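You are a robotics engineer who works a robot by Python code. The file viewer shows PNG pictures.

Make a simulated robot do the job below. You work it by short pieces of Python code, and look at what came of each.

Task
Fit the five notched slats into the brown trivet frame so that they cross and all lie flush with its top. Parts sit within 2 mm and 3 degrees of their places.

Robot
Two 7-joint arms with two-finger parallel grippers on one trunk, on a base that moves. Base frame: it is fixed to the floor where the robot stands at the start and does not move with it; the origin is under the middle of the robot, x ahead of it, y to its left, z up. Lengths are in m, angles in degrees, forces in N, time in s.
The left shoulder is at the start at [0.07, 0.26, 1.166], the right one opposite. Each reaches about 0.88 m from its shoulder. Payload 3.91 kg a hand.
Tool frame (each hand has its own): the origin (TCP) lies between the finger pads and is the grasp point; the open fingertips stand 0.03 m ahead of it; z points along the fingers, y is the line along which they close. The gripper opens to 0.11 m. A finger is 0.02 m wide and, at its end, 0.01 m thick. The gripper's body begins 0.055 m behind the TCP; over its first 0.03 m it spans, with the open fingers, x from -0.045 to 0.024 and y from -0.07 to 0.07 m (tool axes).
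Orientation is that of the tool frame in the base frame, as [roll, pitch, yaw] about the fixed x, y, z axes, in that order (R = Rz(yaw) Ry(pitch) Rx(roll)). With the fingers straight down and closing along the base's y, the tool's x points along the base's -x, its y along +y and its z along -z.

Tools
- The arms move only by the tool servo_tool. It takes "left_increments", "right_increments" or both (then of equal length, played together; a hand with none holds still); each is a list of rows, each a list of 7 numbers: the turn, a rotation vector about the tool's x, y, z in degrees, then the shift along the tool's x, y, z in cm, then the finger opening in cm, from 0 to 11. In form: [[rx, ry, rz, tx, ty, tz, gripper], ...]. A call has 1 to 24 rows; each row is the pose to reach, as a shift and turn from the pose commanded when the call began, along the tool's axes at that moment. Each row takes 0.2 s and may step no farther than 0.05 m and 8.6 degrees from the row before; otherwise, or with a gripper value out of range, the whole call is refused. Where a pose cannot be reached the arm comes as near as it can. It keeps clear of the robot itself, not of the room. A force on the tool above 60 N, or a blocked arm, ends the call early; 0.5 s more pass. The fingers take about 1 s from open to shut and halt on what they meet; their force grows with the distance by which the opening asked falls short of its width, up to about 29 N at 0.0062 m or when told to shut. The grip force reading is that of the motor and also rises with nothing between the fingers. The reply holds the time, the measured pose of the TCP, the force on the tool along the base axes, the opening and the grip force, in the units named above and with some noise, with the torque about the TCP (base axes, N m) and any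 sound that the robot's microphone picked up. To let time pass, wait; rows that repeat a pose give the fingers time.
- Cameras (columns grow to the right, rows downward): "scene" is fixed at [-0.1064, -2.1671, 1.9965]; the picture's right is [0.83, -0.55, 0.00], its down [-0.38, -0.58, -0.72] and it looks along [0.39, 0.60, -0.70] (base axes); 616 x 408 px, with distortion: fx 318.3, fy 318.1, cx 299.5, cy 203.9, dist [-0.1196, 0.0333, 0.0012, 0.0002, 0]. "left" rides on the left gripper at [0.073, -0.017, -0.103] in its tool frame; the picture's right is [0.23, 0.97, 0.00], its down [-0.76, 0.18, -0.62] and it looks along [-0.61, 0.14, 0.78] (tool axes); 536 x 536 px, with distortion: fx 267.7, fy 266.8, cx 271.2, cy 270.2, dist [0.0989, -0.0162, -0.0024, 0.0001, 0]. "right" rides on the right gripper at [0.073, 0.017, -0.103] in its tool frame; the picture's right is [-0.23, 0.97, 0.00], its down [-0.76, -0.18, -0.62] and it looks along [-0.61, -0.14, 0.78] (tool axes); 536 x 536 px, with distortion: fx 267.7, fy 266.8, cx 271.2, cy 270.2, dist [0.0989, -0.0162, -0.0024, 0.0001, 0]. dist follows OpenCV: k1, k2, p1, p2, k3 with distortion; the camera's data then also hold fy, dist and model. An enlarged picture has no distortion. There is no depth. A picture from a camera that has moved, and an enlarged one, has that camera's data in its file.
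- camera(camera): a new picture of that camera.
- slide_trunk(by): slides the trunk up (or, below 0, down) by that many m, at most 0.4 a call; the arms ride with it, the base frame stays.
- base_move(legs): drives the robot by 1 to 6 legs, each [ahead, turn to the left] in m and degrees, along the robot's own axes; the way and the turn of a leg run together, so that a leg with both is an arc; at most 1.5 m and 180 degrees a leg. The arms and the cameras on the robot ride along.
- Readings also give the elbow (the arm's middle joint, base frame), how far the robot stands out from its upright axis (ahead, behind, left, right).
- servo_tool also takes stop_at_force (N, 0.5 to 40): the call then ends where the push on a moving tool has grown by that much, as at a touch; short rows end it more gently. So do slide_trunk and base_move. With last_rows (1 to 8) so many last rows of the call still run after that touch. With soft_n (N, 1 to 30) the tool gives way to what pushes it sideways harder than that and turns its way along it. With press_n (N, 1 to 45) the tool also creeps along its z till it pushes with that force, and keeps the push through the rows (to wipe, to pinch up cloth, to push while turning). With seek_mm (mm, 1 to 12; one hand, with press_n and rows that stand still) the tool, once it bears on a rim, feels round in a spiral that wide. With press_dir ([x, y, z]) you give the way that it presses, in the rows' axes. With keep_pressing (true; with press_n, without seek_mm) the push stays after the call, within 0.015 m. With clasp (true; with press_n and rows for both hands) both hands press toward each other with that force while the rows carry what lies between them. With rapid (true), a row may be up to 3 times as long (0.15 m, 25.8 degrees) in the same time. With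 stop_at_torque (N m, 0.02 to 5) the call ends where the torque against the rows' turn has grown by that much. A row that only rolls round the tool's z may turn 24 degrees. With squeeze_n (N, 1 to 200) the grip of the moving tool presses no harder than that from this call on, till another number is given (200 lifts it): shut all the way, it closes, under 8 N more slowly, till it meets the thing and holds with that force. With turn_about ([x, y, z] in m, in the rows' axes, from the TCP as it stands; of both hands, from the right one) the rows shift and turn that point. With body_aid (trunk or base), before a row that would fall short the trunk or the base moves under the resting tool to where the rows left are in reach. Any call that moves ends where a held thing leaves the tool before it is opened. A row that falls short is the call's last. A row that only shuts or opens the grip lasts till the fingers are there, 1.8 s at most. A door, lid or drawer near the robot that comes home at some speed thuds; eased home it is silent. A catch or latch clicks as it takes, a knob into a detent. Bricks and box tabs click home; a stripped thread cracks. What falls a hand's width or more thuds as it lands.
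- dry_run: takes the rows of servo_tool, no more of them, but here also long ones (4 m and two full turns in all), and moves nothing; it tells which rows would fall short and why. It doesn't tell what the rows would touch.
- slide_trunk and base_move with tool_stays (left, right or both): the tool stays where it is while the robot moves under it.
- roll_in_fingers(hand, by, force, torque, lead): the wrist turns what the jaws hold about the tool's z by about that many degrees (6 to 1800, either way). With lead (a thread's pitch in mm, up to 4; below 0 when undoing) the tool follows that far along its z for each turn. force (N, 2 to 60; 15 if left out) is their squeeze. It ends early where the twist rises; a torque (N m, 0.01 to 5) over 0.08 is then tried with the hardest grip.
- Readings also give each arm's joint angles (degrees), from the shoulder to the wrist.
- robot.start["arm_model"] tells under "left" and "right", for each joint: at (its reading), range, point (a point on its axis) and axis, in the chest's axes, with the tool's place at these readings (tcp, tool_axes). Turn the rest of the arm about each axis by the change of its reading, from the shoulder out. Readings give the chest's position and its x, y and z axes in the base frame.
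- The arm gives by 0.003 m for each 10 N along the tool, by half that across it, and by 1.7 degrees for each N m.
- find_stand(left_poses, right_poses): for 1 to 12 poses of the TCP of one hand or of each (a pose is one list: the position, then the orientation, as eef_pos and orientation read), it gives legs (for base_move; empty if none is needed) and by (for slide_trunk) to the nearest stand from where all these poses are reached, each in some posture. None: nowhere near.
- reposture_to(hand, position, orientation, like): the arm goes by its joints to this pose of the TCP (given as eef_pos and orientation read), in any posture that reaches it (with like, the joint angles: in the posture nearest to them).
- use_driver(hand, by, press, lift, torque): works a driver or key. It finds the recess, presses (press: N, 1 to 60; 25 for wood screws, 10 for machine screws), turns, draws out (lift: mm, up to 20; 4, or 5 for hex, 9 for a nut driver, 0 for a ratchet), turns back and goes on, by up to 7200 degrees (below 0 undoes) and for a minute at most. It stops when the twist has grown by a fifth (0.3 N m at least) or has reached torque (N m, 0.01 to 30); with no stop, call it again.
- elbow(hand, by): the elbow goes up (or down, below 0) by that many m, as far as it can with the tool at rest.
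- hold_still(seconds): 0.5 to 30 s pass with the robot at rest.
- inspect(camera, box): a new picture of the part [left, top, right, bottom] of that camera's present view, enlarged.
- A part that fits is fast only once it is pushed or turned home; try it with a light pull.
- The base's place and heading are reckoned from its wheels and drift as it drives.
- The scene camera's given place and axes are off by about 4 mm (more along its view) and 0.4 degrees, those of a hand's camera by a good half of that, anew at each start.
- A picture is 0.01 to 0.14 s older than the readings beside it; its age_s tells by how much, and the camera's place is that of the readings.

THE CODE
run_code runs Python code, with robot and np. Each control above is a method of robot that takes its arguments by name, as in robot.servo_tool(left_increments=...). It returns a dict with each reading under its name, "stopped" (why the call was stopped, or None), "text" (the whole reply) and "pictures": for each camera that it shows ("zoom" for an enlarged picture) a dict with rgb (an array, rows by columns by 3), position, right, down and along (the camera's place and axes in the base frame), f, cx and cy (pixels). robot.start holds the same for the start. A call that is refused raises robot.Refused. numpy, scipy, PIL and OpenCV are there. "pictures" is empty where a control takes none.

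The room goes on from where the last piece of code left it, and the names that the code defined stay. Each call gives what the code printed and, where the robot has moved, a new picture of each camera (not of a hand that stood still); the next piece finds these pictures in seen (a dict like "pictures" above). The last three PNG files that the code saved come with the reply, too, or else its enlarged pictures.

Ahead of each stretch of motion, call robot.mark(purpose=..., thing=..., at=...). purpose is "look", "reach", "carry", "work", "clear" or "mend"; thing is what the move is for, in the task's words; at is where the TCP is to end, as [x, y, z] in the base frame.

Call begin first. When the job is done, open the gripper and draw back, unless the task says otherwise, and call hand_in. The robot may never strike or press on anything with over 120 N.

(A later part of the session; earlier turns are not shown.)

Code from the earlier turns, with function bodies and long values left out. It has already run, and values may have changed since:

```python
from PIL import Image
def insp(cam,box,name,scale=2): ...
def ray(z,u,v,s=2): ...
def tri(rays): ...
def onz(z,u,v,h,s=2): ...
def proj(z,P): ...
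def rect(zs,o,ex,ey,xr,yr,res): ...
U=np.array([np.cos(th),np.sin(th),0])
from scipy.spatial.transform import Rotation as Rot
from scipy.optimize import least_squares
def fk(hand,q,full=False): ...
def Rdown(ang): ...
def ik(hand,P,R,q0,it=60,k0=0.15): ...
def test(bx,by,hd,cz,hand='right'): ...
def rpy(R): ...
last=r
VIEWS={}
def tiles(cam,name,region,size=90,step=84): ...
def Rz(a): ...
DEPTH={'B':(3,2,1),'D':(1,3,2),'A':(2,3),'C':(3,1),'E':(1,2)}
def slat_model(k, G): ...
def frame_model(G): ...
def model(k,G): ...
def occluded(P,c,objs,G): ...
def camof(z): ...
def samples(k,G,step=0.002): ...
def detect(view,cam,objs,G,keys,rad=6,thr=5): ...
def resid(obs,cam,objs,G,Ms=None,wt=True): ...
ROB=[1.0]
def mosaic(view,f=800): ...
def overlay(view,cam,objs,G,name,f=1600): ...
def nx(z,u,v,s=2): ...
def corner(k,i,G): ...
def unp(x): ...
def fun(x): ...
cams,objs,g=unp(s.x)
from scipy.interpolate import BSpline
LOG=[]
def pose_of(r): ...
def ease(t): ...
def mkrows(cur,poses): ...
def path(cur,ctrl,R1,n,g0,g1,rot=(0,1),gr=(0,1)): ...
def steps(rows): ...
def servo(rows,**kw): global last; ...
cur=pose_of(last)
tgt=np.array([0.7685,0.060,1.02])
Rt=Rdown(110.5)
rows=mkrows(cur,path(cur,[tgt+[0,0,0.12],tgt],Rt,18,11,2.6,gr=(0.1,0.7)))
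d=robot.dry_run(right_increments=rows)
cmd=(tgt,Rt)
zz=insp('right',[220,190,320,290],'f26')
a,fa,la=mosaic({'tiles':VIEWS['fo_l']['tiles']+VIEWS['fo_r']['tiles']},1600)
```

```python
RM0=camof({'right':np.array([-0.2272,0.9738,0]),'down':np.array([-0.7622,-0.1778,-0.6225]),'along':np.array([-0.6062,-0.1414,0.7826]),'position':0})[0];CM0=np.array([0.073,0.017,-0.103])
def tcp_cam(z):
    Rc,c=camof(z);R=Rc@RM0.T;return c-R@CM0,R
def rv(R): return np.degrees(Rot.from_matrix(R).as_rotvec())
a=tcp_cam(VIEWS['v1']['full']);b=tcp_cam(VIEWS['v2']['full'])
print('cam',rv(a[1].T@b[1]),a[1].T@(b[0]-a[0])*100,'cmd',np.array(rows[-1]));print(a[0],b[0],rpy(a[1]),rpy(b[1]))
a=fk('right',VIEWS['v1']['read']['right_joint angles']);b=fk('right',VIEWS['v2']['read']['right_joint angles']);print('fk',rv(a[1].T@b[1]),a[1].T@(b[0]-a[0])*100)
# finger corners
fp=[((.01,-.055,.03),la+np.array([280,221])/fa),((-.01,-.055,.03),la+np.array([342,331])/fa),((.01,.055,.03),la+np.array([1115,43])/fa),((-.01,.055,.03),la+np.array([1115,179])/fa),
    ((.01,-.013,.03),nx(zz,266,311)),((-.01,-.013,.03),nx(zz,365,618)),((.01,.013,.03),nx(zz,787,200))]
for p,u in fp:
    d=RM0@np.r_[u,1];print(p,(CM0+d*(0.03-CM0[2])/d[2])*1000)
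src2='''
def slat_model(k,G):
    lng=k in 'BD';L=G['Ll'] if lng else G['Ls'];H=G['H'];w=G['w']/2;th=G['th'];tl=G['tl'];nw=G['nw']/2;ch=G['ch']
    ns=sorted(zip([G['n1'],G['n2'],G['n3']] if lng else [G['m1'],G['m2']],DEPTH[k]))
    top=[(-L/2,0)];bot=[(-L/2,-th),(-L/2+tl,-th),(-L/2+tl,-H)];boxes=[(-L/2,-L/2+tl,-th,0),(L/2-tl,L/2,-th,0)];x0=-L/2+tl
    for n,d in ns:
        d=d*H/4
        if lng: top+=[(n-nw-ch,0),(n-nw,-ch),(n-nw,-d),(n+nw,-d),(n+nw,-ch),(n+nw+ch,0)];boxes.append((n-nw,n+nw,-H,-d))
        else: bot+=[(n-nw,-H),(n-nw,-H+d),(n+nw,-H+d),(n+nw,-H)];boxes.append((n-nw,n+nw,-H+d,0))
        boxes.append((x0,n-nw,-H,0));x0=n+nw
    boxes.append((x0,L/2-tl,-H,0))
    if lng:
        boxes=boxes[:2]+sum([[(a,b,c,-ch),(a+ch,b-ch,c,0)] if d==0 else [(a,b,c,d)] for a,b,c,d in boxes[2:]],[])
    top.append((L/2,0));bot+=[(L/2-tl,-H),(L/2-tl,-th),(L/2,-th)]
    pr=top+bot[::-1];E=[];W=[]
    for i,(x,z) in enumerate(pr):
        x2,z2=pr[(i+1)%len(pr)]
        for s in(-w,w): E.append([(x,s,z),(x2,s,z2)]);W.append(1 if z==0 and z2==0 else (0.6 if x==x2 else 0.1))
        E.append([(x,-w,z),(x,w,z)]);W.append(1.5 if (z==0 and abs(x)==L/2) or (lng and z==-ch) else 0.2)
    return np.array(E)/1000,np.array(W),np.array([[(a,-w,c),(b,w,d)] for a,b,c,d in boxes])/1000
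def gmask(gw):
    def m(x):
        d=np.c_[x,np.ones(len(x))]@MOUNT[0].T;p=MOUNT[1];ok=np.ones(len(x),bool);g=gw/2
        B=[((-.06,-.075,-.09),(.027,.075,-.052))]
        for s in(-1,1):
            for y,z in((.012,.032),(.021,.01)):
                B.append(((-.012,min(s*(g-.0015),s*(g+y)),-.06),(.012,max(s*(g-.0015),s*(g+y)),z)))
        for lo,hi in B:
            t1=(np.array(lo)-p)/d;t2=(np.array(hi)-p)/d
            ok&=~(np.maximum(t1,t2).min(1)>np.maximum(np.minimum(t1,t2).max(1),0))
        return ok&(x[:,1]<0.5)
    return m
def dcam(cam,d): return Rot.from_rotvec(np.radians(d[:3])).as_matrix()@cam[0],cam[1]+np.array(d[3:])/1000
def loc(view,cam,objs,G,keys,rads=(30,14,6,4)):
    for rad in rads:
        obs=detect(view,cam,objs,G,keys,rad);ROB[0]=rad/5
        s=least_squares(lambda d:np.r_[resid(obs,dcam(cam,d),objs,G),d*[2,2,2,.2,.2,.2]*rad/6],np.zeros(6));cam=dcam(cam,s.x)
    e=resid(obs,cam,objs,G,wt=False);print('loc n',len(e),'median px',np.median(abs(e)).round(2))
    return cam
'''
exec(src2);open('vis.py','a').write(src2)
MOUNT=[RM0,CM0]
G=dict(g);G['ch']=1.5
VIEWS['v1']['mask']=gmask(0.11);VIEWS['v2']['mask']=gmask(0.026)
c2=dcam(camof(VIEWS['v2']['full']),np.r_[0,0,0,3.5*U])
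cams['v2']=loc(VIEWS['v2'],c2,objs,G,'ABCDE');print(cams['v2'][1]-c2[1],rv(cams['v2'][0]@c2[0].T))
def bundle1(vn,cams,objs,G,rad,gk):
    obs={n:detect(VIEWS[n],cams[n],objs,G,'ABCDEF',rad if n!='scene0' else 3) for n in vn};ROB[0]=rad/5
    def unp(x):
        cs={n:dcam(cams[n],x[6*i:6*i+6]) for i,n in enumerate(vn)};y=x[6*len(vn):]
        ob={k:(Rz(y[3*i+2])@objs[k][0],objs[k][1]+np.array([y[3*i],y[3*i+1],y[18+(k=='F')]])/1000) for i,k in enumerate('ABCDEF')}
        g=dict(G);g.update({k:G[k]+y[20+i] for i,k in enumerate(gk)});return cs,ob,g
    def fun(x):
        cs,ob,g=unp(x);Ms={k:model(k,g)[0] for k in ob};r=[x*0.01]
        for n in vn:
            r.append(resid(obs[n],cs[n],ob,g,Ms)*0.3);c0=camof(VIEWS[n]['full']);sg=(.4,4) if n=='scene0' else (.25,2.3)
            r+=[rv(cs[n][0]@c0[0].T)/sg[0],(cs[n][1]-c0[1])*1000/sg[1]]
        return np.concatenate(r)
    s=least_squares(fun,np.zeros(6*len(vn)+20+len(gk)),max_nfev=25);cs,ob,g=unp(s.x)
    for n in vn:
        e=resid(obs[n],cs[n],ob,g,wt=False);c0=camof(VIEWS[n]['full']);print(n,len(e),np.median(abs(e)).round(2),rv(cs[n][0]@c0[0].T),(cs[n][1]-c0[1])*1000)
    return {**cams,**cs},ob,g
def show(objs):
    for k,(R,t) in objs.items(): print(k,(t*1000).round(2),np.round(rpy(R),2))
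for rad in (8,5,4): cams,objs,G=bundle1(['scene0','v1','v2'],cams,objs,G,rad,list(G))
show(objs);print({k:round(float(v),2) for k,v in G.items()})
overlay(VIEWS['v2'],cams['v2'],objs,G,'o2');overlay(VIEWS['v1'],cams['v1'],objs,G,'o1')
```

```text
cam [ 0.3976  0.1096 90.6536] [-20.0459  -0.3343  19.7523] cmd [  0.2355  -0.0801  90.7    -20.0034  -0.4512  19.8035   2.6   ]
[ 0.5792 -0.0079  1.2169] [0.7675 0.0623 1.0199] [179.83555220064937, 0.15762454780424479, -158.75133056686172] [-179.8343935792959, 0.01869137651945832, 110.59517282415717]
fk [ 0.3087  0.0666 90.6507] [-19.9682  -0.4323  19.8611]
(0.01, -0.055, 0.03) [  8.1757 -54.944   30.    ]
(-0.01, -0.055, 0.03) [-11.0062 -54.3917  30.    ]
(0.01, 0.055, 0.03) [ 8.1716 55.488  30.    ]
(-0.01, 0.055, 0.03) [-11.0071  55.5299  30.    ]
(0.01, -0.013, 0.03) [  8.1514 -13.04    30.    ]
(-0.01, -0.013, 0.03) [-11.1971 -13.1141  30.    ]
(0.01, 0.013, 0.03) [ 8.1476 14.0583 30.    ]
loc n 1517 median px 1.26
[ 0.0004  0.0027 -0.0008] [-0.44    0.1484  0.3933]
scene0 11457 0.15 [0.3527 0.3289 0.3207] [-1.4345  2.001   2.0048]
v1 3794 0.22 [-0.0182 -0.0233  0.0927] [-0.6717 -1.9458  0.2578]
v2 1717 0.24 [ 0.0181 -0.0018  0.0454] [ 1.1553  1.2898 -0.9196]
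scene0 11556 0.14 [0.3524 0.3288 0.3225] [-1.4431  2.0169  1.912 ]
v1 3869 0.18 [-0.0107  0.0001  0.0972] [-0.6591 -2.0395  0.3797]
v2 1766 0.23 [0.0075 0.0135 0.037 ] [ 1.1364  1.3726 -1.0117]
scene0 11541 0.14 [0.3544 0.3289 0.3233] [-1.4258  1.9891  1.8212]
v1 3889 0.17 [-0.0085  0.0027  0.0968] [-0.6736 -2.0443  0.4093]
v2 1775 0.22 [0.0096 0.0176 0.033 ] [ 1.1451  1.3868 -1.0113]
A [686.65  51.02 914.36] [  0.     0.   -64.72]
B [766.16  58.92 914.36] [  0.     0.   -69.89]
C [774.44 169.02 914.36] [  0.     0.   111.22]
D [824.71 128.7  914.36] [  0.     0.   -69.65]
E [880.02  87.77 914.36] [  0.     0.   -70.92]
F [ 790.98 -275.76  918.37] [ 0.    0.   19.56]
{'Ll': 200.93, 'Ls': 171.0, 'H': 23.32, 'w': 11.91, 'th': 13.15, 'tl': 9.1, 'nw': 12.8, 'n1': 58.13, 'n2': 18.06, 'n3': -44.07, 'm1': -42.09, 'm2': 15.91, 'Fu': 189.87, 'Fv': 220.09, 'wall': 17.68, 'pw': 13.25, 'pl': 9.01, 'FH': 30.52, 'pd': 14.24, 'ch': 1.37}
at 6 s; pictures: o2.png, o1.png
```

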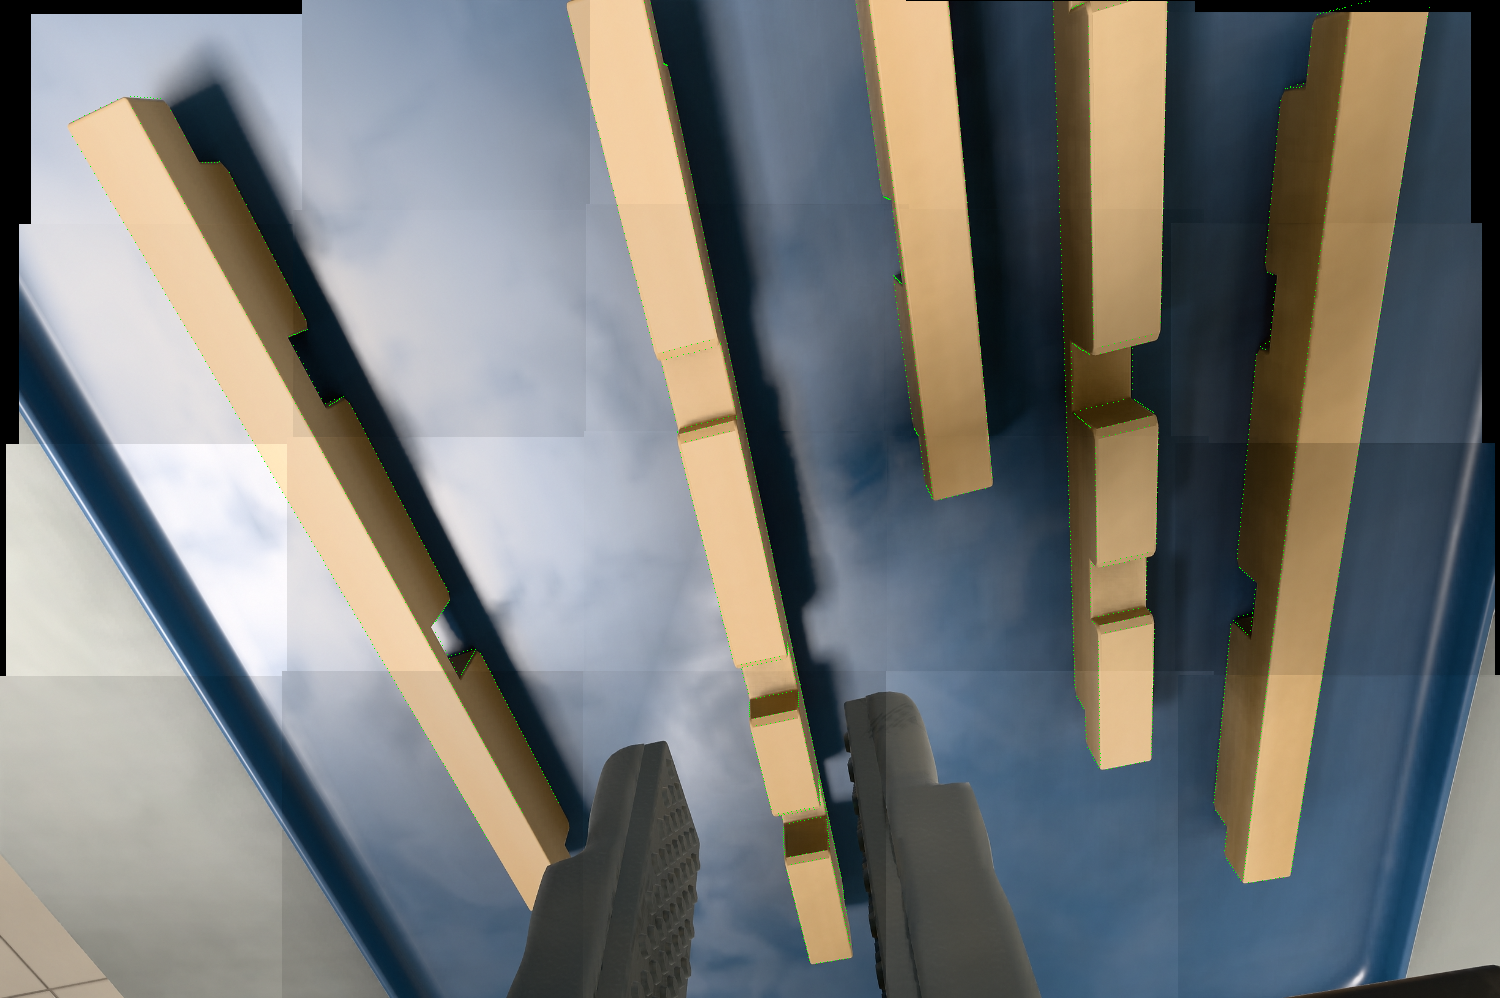

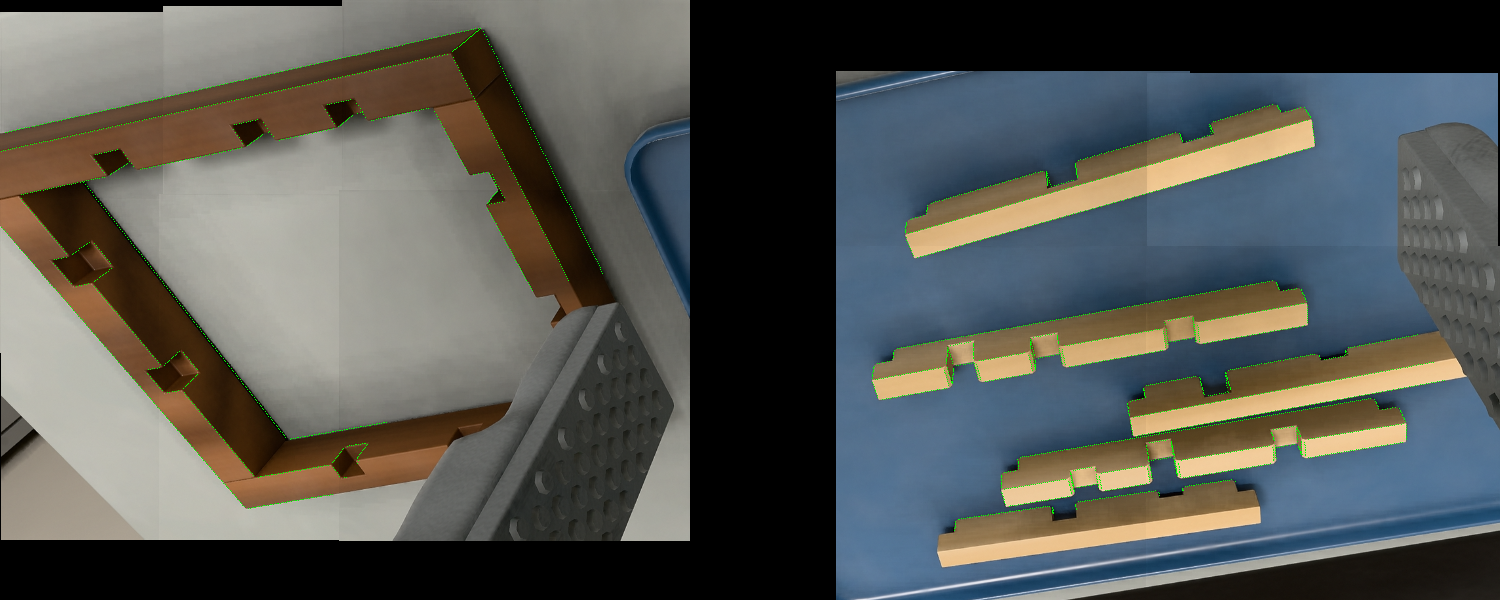

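```python
MOUNT[1]=CM0+np.array([1.42,-0.4,0])/1000
def tcp_vis(cam):
    R=cam[0]@MOUNT[0].T;return cam[1]-R@MOUNT[1],R
a=tcp_vis(cams['v1']);b=tcp_vis(cams['v2'])
print('vis',rv(a[1].T@b[1]),a[1].T@(b[0]-a[0])*100,'cmd',np.array(rows[-1]));print(a[0],b[0],rpy(a[1]),rpy(b[1]))
im,f2,l2=mosaic(VIEWS['v2'],1600)
for px in [(938,783),(968,782),(1040,995),(915,700)]:
    d=MOUNT[0]@np.r_[l2+np.array(px)/f2,1];print((MOUNT[1]+d*(0.01-MOUNT[1][0])/d[0])*1000)
def heading(R): return np.degrees(np.arctan2(R[1,0],R[0,0]))
cur=b
gp=objs['B'][1]+objs['B'][0]@[-0.002,0,0]+[0,0,0.012];gR=Rdown(heading(objs['B'][0])+180)
print(gp,gp-cur[0])
rows=mkrows(cur,path(cur,[gp+[0,0,0.05],gp],gR,7,2.6,2.6))
print(np.array(rows),steps(rows))
```

```text
vis [ 0.3859  0.1329 90.7174] [-20.2376  -0.3048  19.8947] cmd [  0.2355  -0.0801  90.7    -20.0034  -0.4512  19.8035   2.6   ]
[ 0.5796 -0.009   1.2173] [0.7695 0.0626 1.0188] [179.8425140377507, 0.15203727421497412, -158.65453923573725] [-179.8213389213317, 0.003473075695883288, 110.62817705846834]
[10.     23.7008  1.9907]
[10.     27.1834  0.8701]
[ 10.      27.4453 -37.2995]
[10.     23.6879 25.0161]
[0.7655 0.0608 0.9264] [-0.0041 -0.0018 -0.0925]
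[[-0.0088  0.0002  0.0256 -0.0023 -0.0445  0.4565  2.6   ]
 [-0.0336  0.0008  0.0975 -0.0081 -0.1541  1.7371  2.6   ]
 [-0.0694  0.0017  0.2014 -0.0145 -0.2754  3.5903  2.6   ]
 [-0.1092  0.0026  0.3166 -0.0193 -0.3634  5.6497  2.6   ]
 [-0.145   0.0035  0.4205 -0.0216 -0.4043  7.5065  2.6   ]
 [-0.1698  0.0041  0.4924 -0.0221 -0.4132  8.7917  2.6   ]
 [-0.1786  0.0043  0.518  -0.0222 -0.4127  9.2504  2.6   ]] (np.float64(0.12193403787736588), np.float64(2.061327783005003))
at 6 s; pictures: none, as the robot has not moved
```

```python
robot.mark(purpose='reach',thing='first long slat',at=[float(x) for x in gp])
rows.append(rows[-1][:6]+[2.2]);rows.append(rows[-1][:6]+[0.0])
r=servo(rows);rows3=rows
tiles('right','v3',[100,0,536,290]);VIEWS['v3']['mask']=gmask(0.012)
def cam_tcp(p): return p[1]@MOUNT[0],p[0]+p[1]@MOUNT[1]
overlay(VIEWS['v3'],cam_tcp((gp,gR)),objs,G,'o3')
```

```text
time: 8.9
right_eef_pos: [0.7676, 0.0596, 0.9269]
right_orientation: [179.8, -0.3, 110.1]
right_force: [0.7, 0.1, -0.3]
right_mean force: [0.01, 0.32, 0.1]
right_ft_torque: [0.02, 0.01, -0.02]
right_width: 0.0109
right_grasp_force: 29.0
right_joint angles: [112.0, 20.7, -122.6, 99.9, -62.2, 16.0, -101.5]
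right_elbow: [0.7167, -0.1556, 1.2856]
right joints allow a turn about the tool's z of: [280.0, -80.0]
robot x, y, heading: [0.1959, 0.0362, 20.9]
chest position: [0.1979, 0.0372, 1.1654]
chest axes: [[0.9315, 0.3636, -0.0002], [-0.3636, 0.9315, 0.0], [0.0002, 0.0, 1.0]]
stopped: None
at 9 s; pictures: scene, right, o3.png
```

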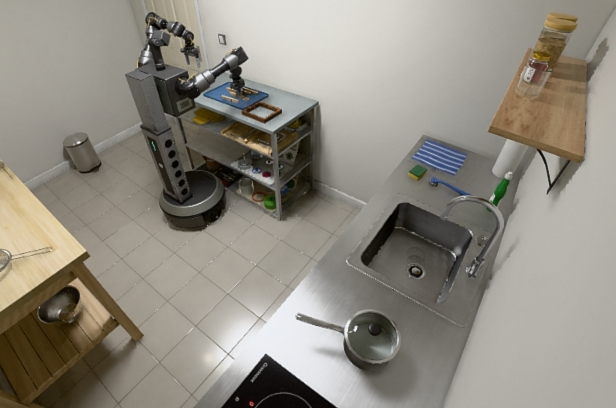

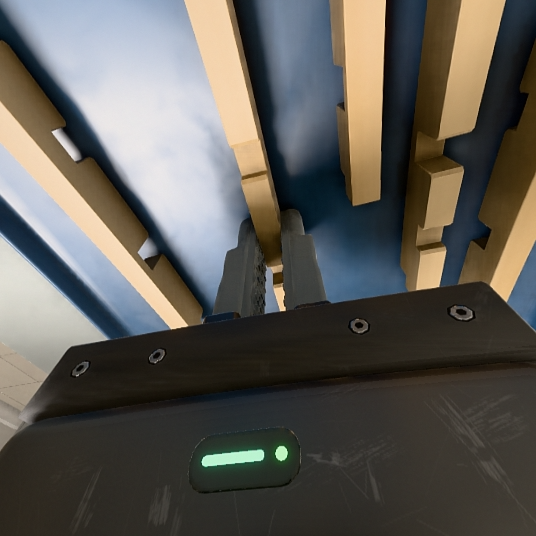

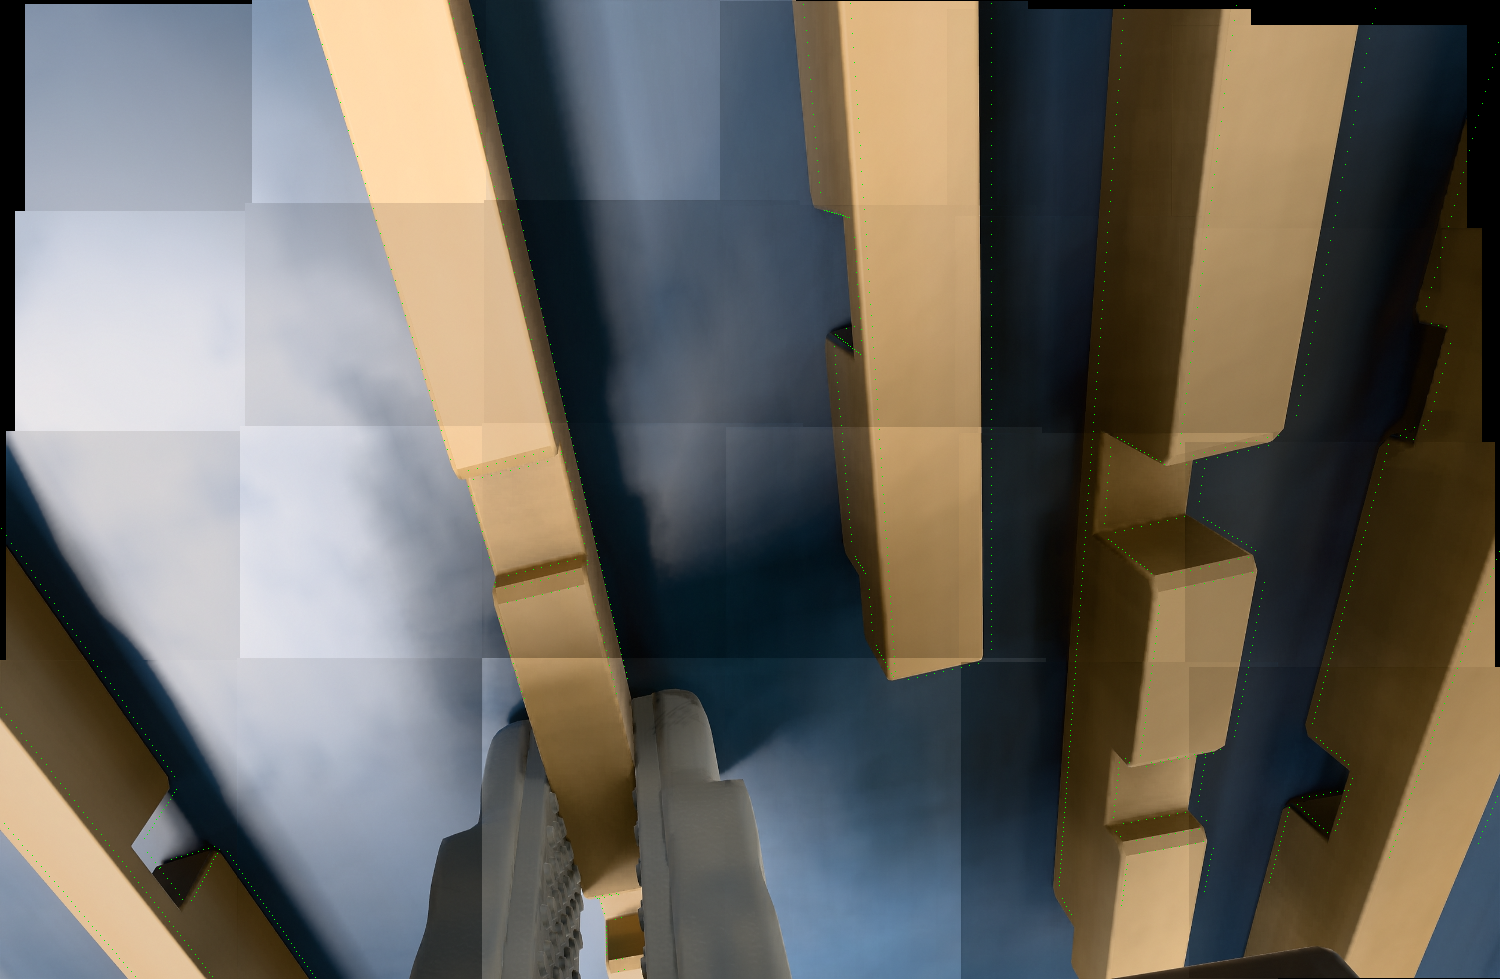

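```python
def dobj(o,d): return o[0]@Rot.from_rotvec(np.radians(d[:3])).as_matrix(),o[1]+o[0]@np.array(d[3:])/1000
def locobj(view,cam,objs,G,k,rads=(14,6,4),pw=(1,1,1,1,1,1)):
    o=objs[k];tot=np.zeros(6)
    for rad in rads:
        obs=detect(view,cam,{**objs,k:o},G,[k],rad,thr=3);ROB[0]=rad/5
        s=least_squares(lambda d:np.r_[resid(obs,cam,{k:dobj(objs[k],d)},G),d*np.array(pw)*rad/4],tot);tot=s.x;o=dobj(objs[k],tot)
    e=resid(obs,cam,{k:o},G,wt=False);print('obj',k,'n',len(e),'median px',np.median(abs(e)).round(2),'delta',tot.round(2),'sd',(0.5*np.sqrt(np.diag(np.linalg.inv(s.jac.T@s.jac)))).round(2))
    return o
def inhand(tcp,o): return tcp[1].T@o[0],tcp[1].T@(o[1]-tcp[0])
cams['v3']=loc(VIEWS['v3'],cam_tcp((gp+0.001*U,gR)),objs,G,'ACDE',(14,6,4))
cur=tcp_vis(cams['v3']);print('tcp err',(cur[0]-gp)*1000,rv(gR.T@cur[1]))
print('given cam',tcp_cam(VIEWS['v3']['full'])[0],rpy(tcp_cam(VIEWS['v3']['full'])[1]),'vis',cur[0],rpy(cur[1]))
a=fk('right',VIEWS['v2']['read']['right_joint angles']);b=fk('right',VIEWS['v3']['read']['right_joint angles']);print('fk',rv(a[1].T@b[1]),a[1].T@(b[0]-a[0])*100)
a=tcp_vis(cams['v2']);b=cur;print('vis',rv(a[1].T@b[1]),a[1].T@(b[0]-a[0])*100,'cmd',np.array(rows[-1]))
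oB=locobj(VIEWS['v3'],cams['v3'],objs,G,'B')
objs0=dict(objs)
ih=inhand(cur,oB);print(ih[1]*1000,rpy(ih[0]))
overlay(VIEWS['v3'],cams['v3'],{**objs,'B':oB},G,'o3')
```

```text
loc n 748 median px 0.59
tcp err [ 1.1245 -0.0341 -0.1555] [-0.1432  0.2257 -0.0565]
given cam [0.7645 0.0587 0.9257] [179.7682525925109, -0.1522042659742702, 110.06310086492122] vis [0.7666 0.0608 0.9262] [179.85669027568656, -0.22563377871657134, 110.16696003236355]
fk [-0.3589  0.3206  0.4777] [ 0.0108 -0.2951  9.1718]
vis [-0.3229  0.2292  0.4611] [-0.065  -0.3086  9.2656] cmd [-0.1786  0.0043  0.518  -0.0222 -0.4127  9.2504  0.    ]
obj B n 252 median px 0.11 delta [ 0.26  0.2   0.03  0.16  0.88 -0.46] sd [0.1  0.05 0.01 0.02 0.01 0.05]
[-1.7926 -0.194  12.298 ] [-179.88544345409525, 0.025389795109673593, -179.9759167380601]
at 9 s; pictures: o3.png
```

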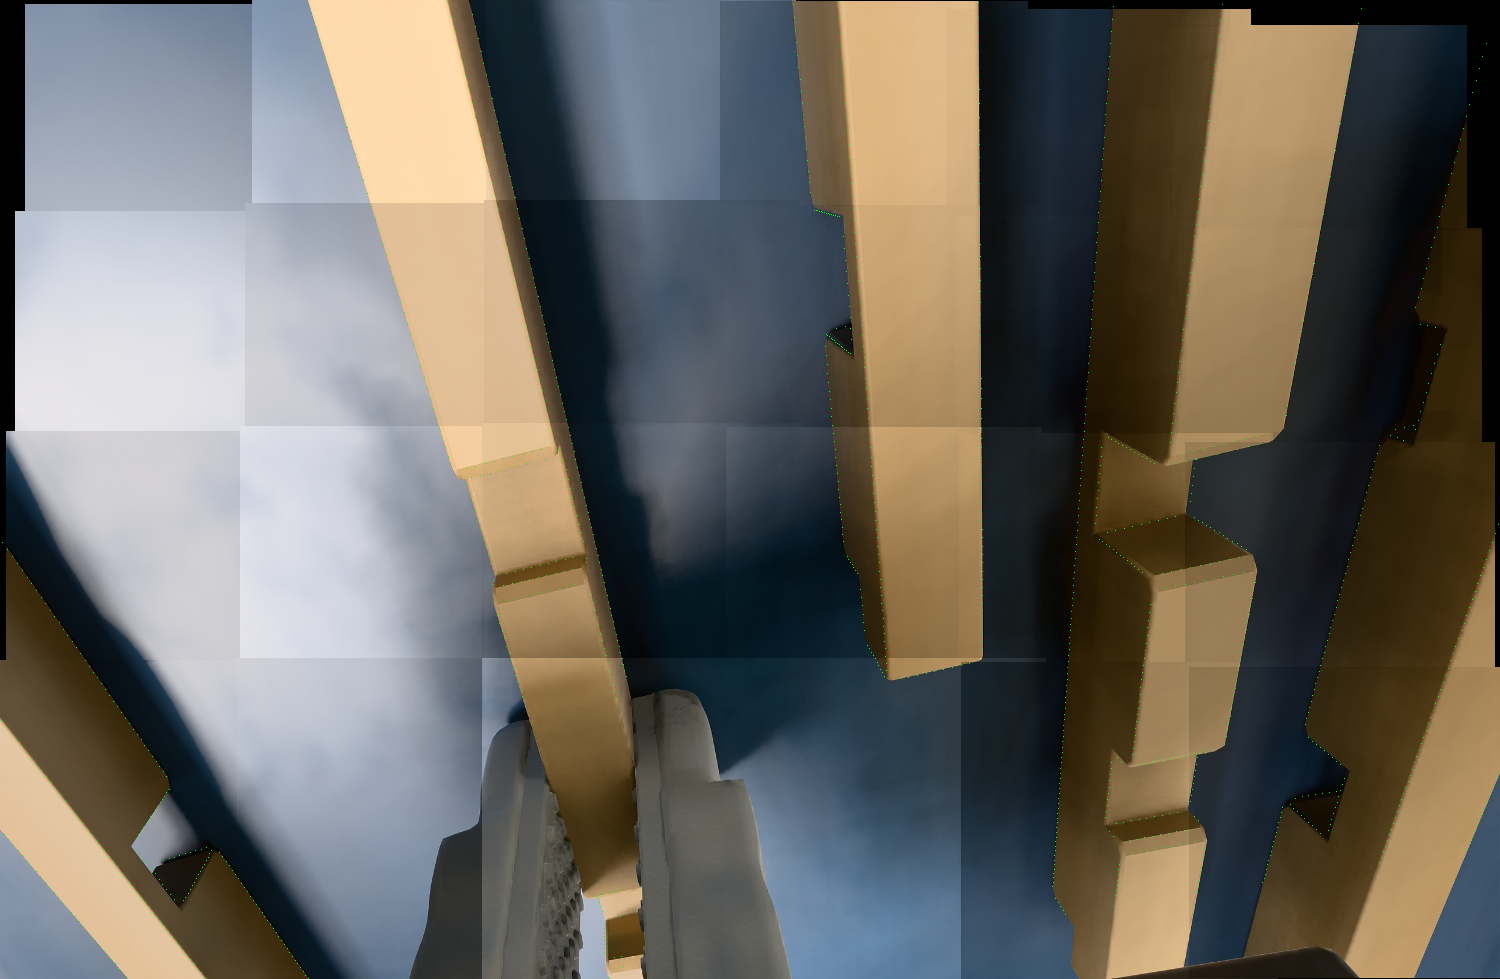

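```python
def slot(k,Fo):
    R,t=Fo
    if k in 'BD': return R@Rz(90),t+R@np.array([16 if k=='B' else -42,0,0])/1000
    return R,t+R@np.array([0,{'C':58,'E':18,'A':-44}[k],0])/1000
def tcp_for(o,ih):
    R=o[0]@ih[0].T;return o[1]-R@ih[1],R
def zpath(cur,ctrl,R1,turn,n,g0,g1,rot=(0,1),gr=(0,1)):
    # turn: approximate turn about the vertical (deg, left positive), to choose the way round
    ps=path(cur,ctrl,cur[1],n,g0,g1,gr=gr)
    a=(heading(R1)-heading(cur[1])-turn+180)%360-180+turn
    rest=Rot.from_matrix((Rz(a)@cur[1]).T@R1).as_rotvec();out=[]
    for i,(P,_,g) in enumerate(ps):
        e=ease(((i+1)/n-rot[0])/(rot[1]-rot[0]));out.append((P,Rz(a*e)@cur[1]@Rot.from_rotvec(rest*e).as_matrix(),g))
    return out
UP=np.array([0,0,1.])
cmd=((gp+cur[0])/2,gR)
fin=tcp_for(slot('B',objs['F']),ih);hov=fin[0]+0.035*UP
ps=zpath(cmd,[cmd[0]+0.025*UP,cmd[0]+0.065*UP,hov+0.025*UP,hov],fin[1],-180,24,0,0,rot=(0.17,0.97))
rows=mkrows(cmd,ps);print(steps(rows),hov,heading(fin[1]));print(np.array(rows)[:,:6].round(2))
print(robot.dry_run(right_increments=rows)['text'])
```

```text
(np.float64(14.74644213965602), np.float64(2.5583988889508724)) [ 0.8064 -0.2722  0.9657] -70.41658212372597
[[   0.      0.      0.      0.     -0.     -0.17]
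 [   0.      0.      0.     -0.      0.     -0.67]
 [   0.      0.      0.      0.     -0.     -1.49]
 [   0.      0.      0.      0.      0.     -2.63]
 [   0.      0.      1.02   -0.     -0.     -4.05]
 [   0.      0.      4.42   -0.84   -0.2    -5.3 ]
 [   0.01    0.     10.11   -2.65   -0.62   -5.78]
 [   0.01    0.     17.94   -4.71   -1.1    -6.06]
 [   0.02    0.01   27.7    -6.94   -1.63   -6.24]
 [   0.02    0.01   39.14   -9.3    -2.18   -6.36]
 [   0.03    0.02   51.94  -11.75   -2.75   -6.43]
 [   0.03    0.03   65.76  -14.24   -3.34   -6.46]
 [   0.03    0.05   80.24  -16.73   -3.92   -6.47]
 [   0.03    0.06   94.99  -19.18   -4.49   -6.44]
 [   0.03    0.08  109.61  -21.54   -5.05   -6.38]
 [   0.03    0.09  123.71  -23.78   -5.57   -6.28]
 [   0.02    0.11  136.92  -25.85   -6.06   -6.14]
 [   0.01    0.13  148.88  -27.71   -6.5    -5.94]
 [  -0.01    0.15  159.28  -29.34   -6.88   -5.69]
 [  -0.02    0.16  167.84  -30.69   -7.19   -5.38]
 [  -0.03    0.17  174.32  -31.73   -7.44   -4.99]
 [  -0.04    0.18  178.55  -32.39   -7.59   -4.53]
 [   0.04   -0.18 -179.57  -32.64   -7.65   -4.11]
 [   0.04   -0.18 -179.47  -32.65   -7.65   -3.94]]
right hand would fall short: row 23, 24 (row 23: joint 3, 7 at its end (1 is at the shoulder); short by 0.003 m and 149.0 degrees; another posture of the arm reaches the last pose; with body_aid the robot looks for a place from which the rows are in reach)
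at 9 s; pictures: scene
```

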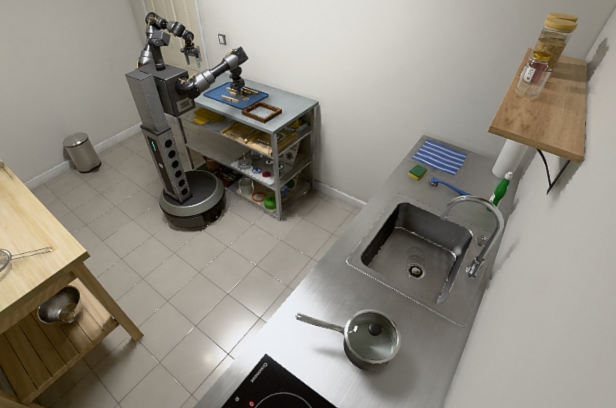

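```python
def mkrows(cur,poses):
    P0,R0=cur;out=[];prev=np.zeros(3)
    for P,R,g in poses:
        v=rv(R0.T@R);n=np.linalg.norm(v)
        if n>90:
            v2=v*(n-360)/n
            if np.linalg.norm(v2-prev)<np.linalg.norm(v-prev):v=v2
        prev=v;out.append([float(a) for a in (*v,*(100*R0.T@(P-P0)),g)])
    return out
def apply(c,row): return c[0]+c[1]@np.array(row[3:6])/100,c[1]@Rot.from_rotvec(np.radians(row[:3])).as_matrix()
rows=mkrows(cmd,ps)
for r_ in rows: r_[0]=r_[1]=0.0
d=robot.dry_run(right_increments=rows)['text'];print(d)
if 'every row' in d:
    robot.mark(purpose='carry',thing='first long slat',at=[float(x) for x in fin[0]])
    try:
        r=servo(rows);cmd=apply(cmd,rows[-1])
    except robot.Refused as e: print('refused',e)
```

```text
every row is in reach
refused row 9 steps farther than a row can; nothing moved
at 9 s; pictures: scene
```

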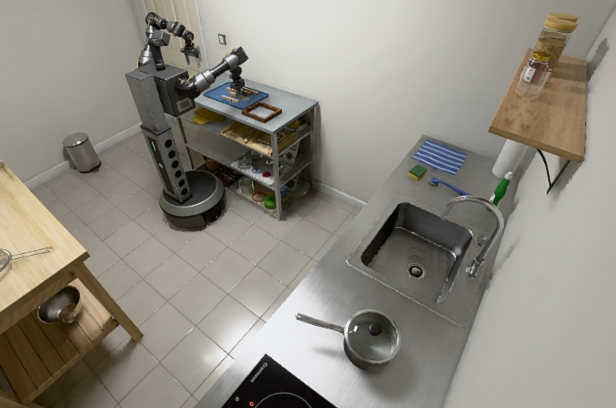

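```python
rows=mkrows(cmd,ps)
r=servo(rows,rapid=True);cmd=apply(cmd,rows[-1])
tiles('right','v4',[0,0,536,340]);VIEWS['v4']['mask']=gmask(0.012);VIEWS['v4']['cmd']=cmd
def held(tcp,ih): return tcp[1]@ih[0],tcp[0]+tcp[1]@ih[1]
overlay(VIEWS['v4'],cam_tcp(cmd),{'F':objs['F'],'B':held(cmd,ih)},G,'o4')
```

```text
time: 14.0
right_eef_pos: [0.8066, -0.2732, 0.9663]
right_orientation: [-179.6, -0.1, -70.4]
right_force: [-0.7, 0.3, -0.4]
right_ft_torque: [0.01, 0.01, 0.01]
right_width: 0.0109
right_grasp_force: 29.0
right_joint angles: [128.2, 63.7, -132.3, 102.4, -79.4, 13.9, 35.7]
right_elbow: [0.6234, -0.4284, 1.2628]
right joints allow a turn about the tool's z of: [130.0, -210.0]
robot x, y, heading: [0.1959, 0.0362, 20.9]
chest position: [0.1963, 0.0361, 1.166]
chest axes: [[0.9315, 0.3636, -0.0001], [-0.3636, 0.9315, 0.0001], [0.0002, 0.0, 1.0]]
stopped: None
at 14 s; pictures: scene, right, o4.png
```

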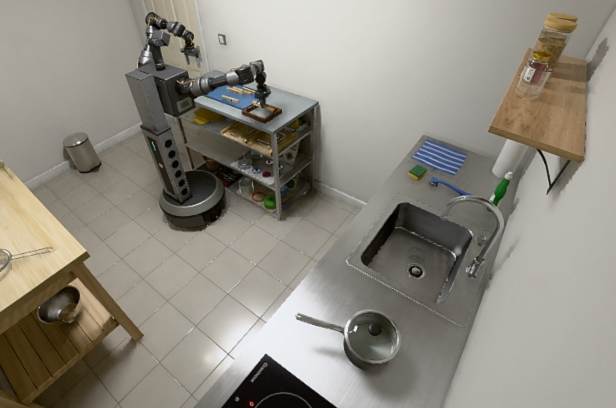

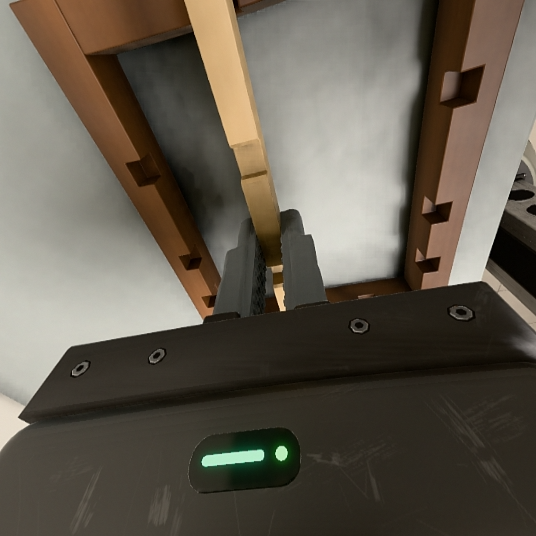

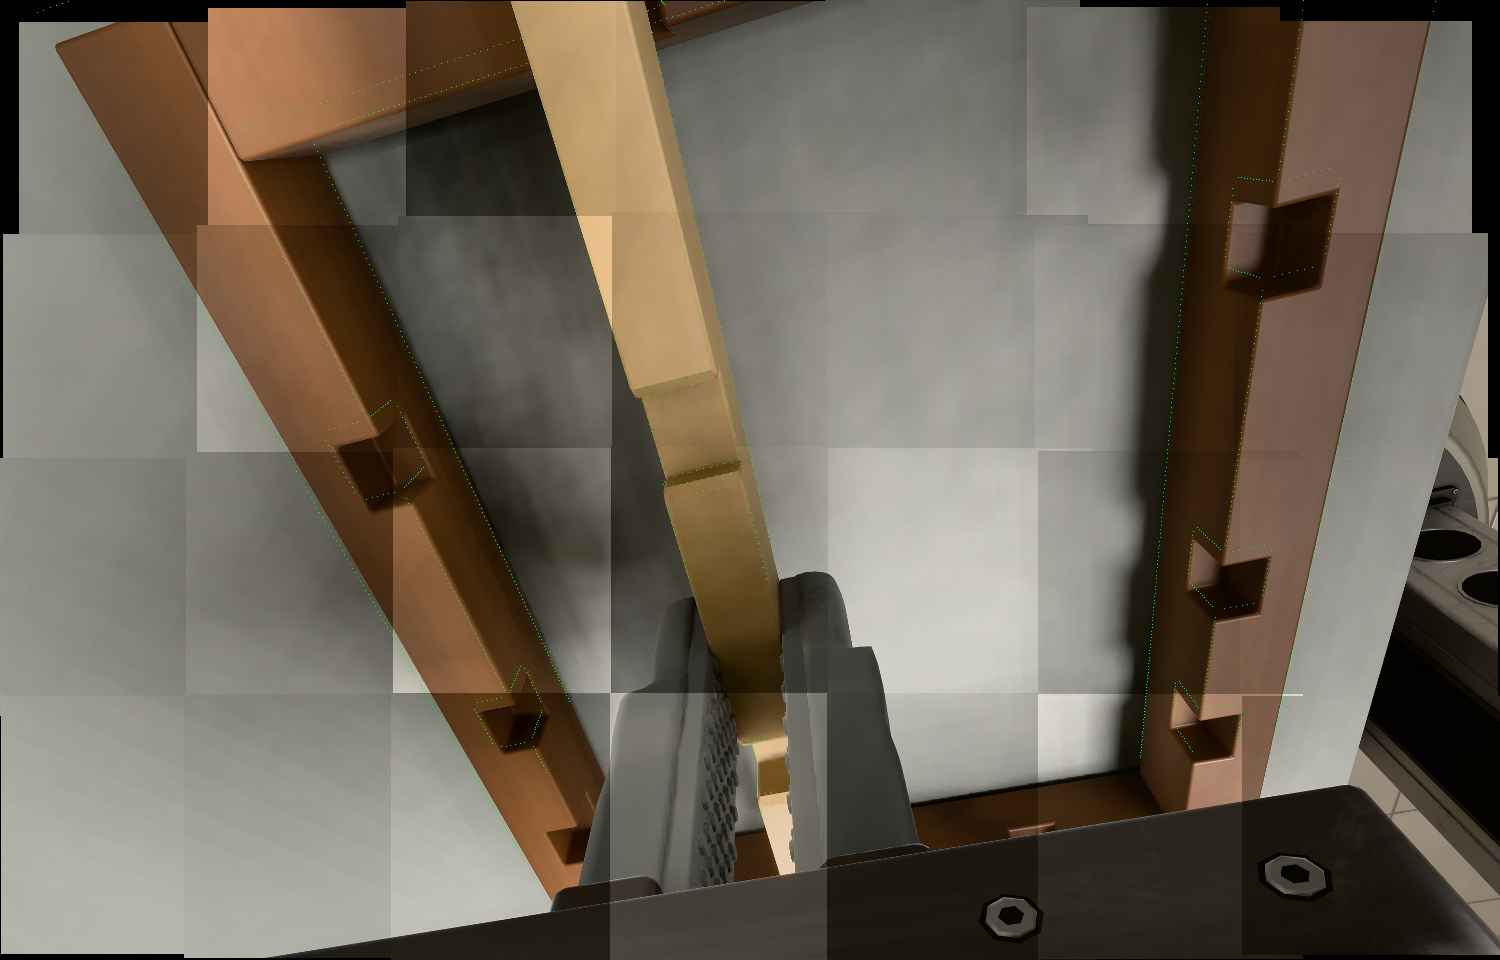

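```python
def report(k,o,Fo):
    R,t=slot(k,Fo);L=(G['Ll'] if k in 'BD' else G['Ls'])/2000
    print(k,'offset from its place (along, across, up) mm',(R.T@(o[1]-t)*1000).round(2),'rot',rv(R.T@o[0]).round(2))
    for s in(-1,1): print('   end',s,((R.T@(o[1]+o[0]@[s*L,0,-0.014]-t)-[s*L,0,-0.014])*1000).round(2))
t0_=(cmd[0]+cmd[1]@[0.003,0,0],cmd[1])
cams['v4']=loc(VIEWS['v4'],cam_tcp(t0_),{'F':objs['F'],'B':held(t0_,ih)},G,'F',(20,10,6,4))
cur=tcp_vis(cams['v4']);print('tcp err (tool)',cmd[1].T@(cur[0]-cmd[0])*1000,rv(cmd[1].T@cur[1]))
oB=locobj(VIEWS['v4'],cams['v4'],{'F':objs['F'],'B':held(cur,ih)},G,'B',(6,4))
report('B',oB,objs['F'])
a=fk('right',VIEWS['v3']['read']['right_joint angles']);b=fk('right',VIEWS['v4']['read']['right_joint angles']);print('fk',rv(a[1].T@b[1]),a[1].T@(b[0]-a[0])*100)
a=tcp_vis(cams['v3']);b=cur;print('vis',rv(a[1].T@b[1]),a[1].T@(b[0]-a[0])*100,'cmd',np.array(rows[-1]))
print(rpy(cur[1]),rpy(tcp_cam(VIEWS['v4']['full'])[1]))
overlay(VIEWS['v4'],cams['v4'],{'F':objs['F'],'B':oB},G,'o4')
insp('scene',[238,90,286,126],'s4');insp('right',[420,45,510,135],'p4')
```

```text
loc n 628 median px 0.78
tcp err (tool) [ 3.7123 -2.8614 -0.4895] [-1.3311 -0.0687 -0.1033]
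obj B n 169 median px 0.16 delta [ 0.01  0.16 -0.   -0.05  0.    0.1 ] sd [0.14 0.05 0.02 0.02 0.02 0.06]
B offset from its place (along, across, up) mm [-3.74 -2.57 35.6 ] rot [1.34 0.09 0.1 ]
   end -1 [-3.77 -2.43 35.77]
   end 1 [-3.77 -2.06 35.45]
fk [   0.4454    0.0079 -179.4591] [-32.7115  -7.7474  -4.1746]
vis [   0.2771    2.1285 -179.5046] [-32.984   -7.4452  -4.1453] cmd [ -0.0409   0.1803 180.5266 -32.6545  -7.6532  -3.9393   0.    ]
[178.78348372554817, 0.044238286564528495, -70.31396368025663] [-179.75335764827273, 0.07173605422208601, -70.38285411138645]
s4 10.85 times; it has an f, cx and cy of its own 3452.2 722.1 1263.3 (411, 616, 3)
p4 6.39 times; it has an f, cx and cy of its own 1711.7 -881.1 1336.5 (536, 536, 3)
at 14 s; pictures: o4.png, s4.png, p4.png
```

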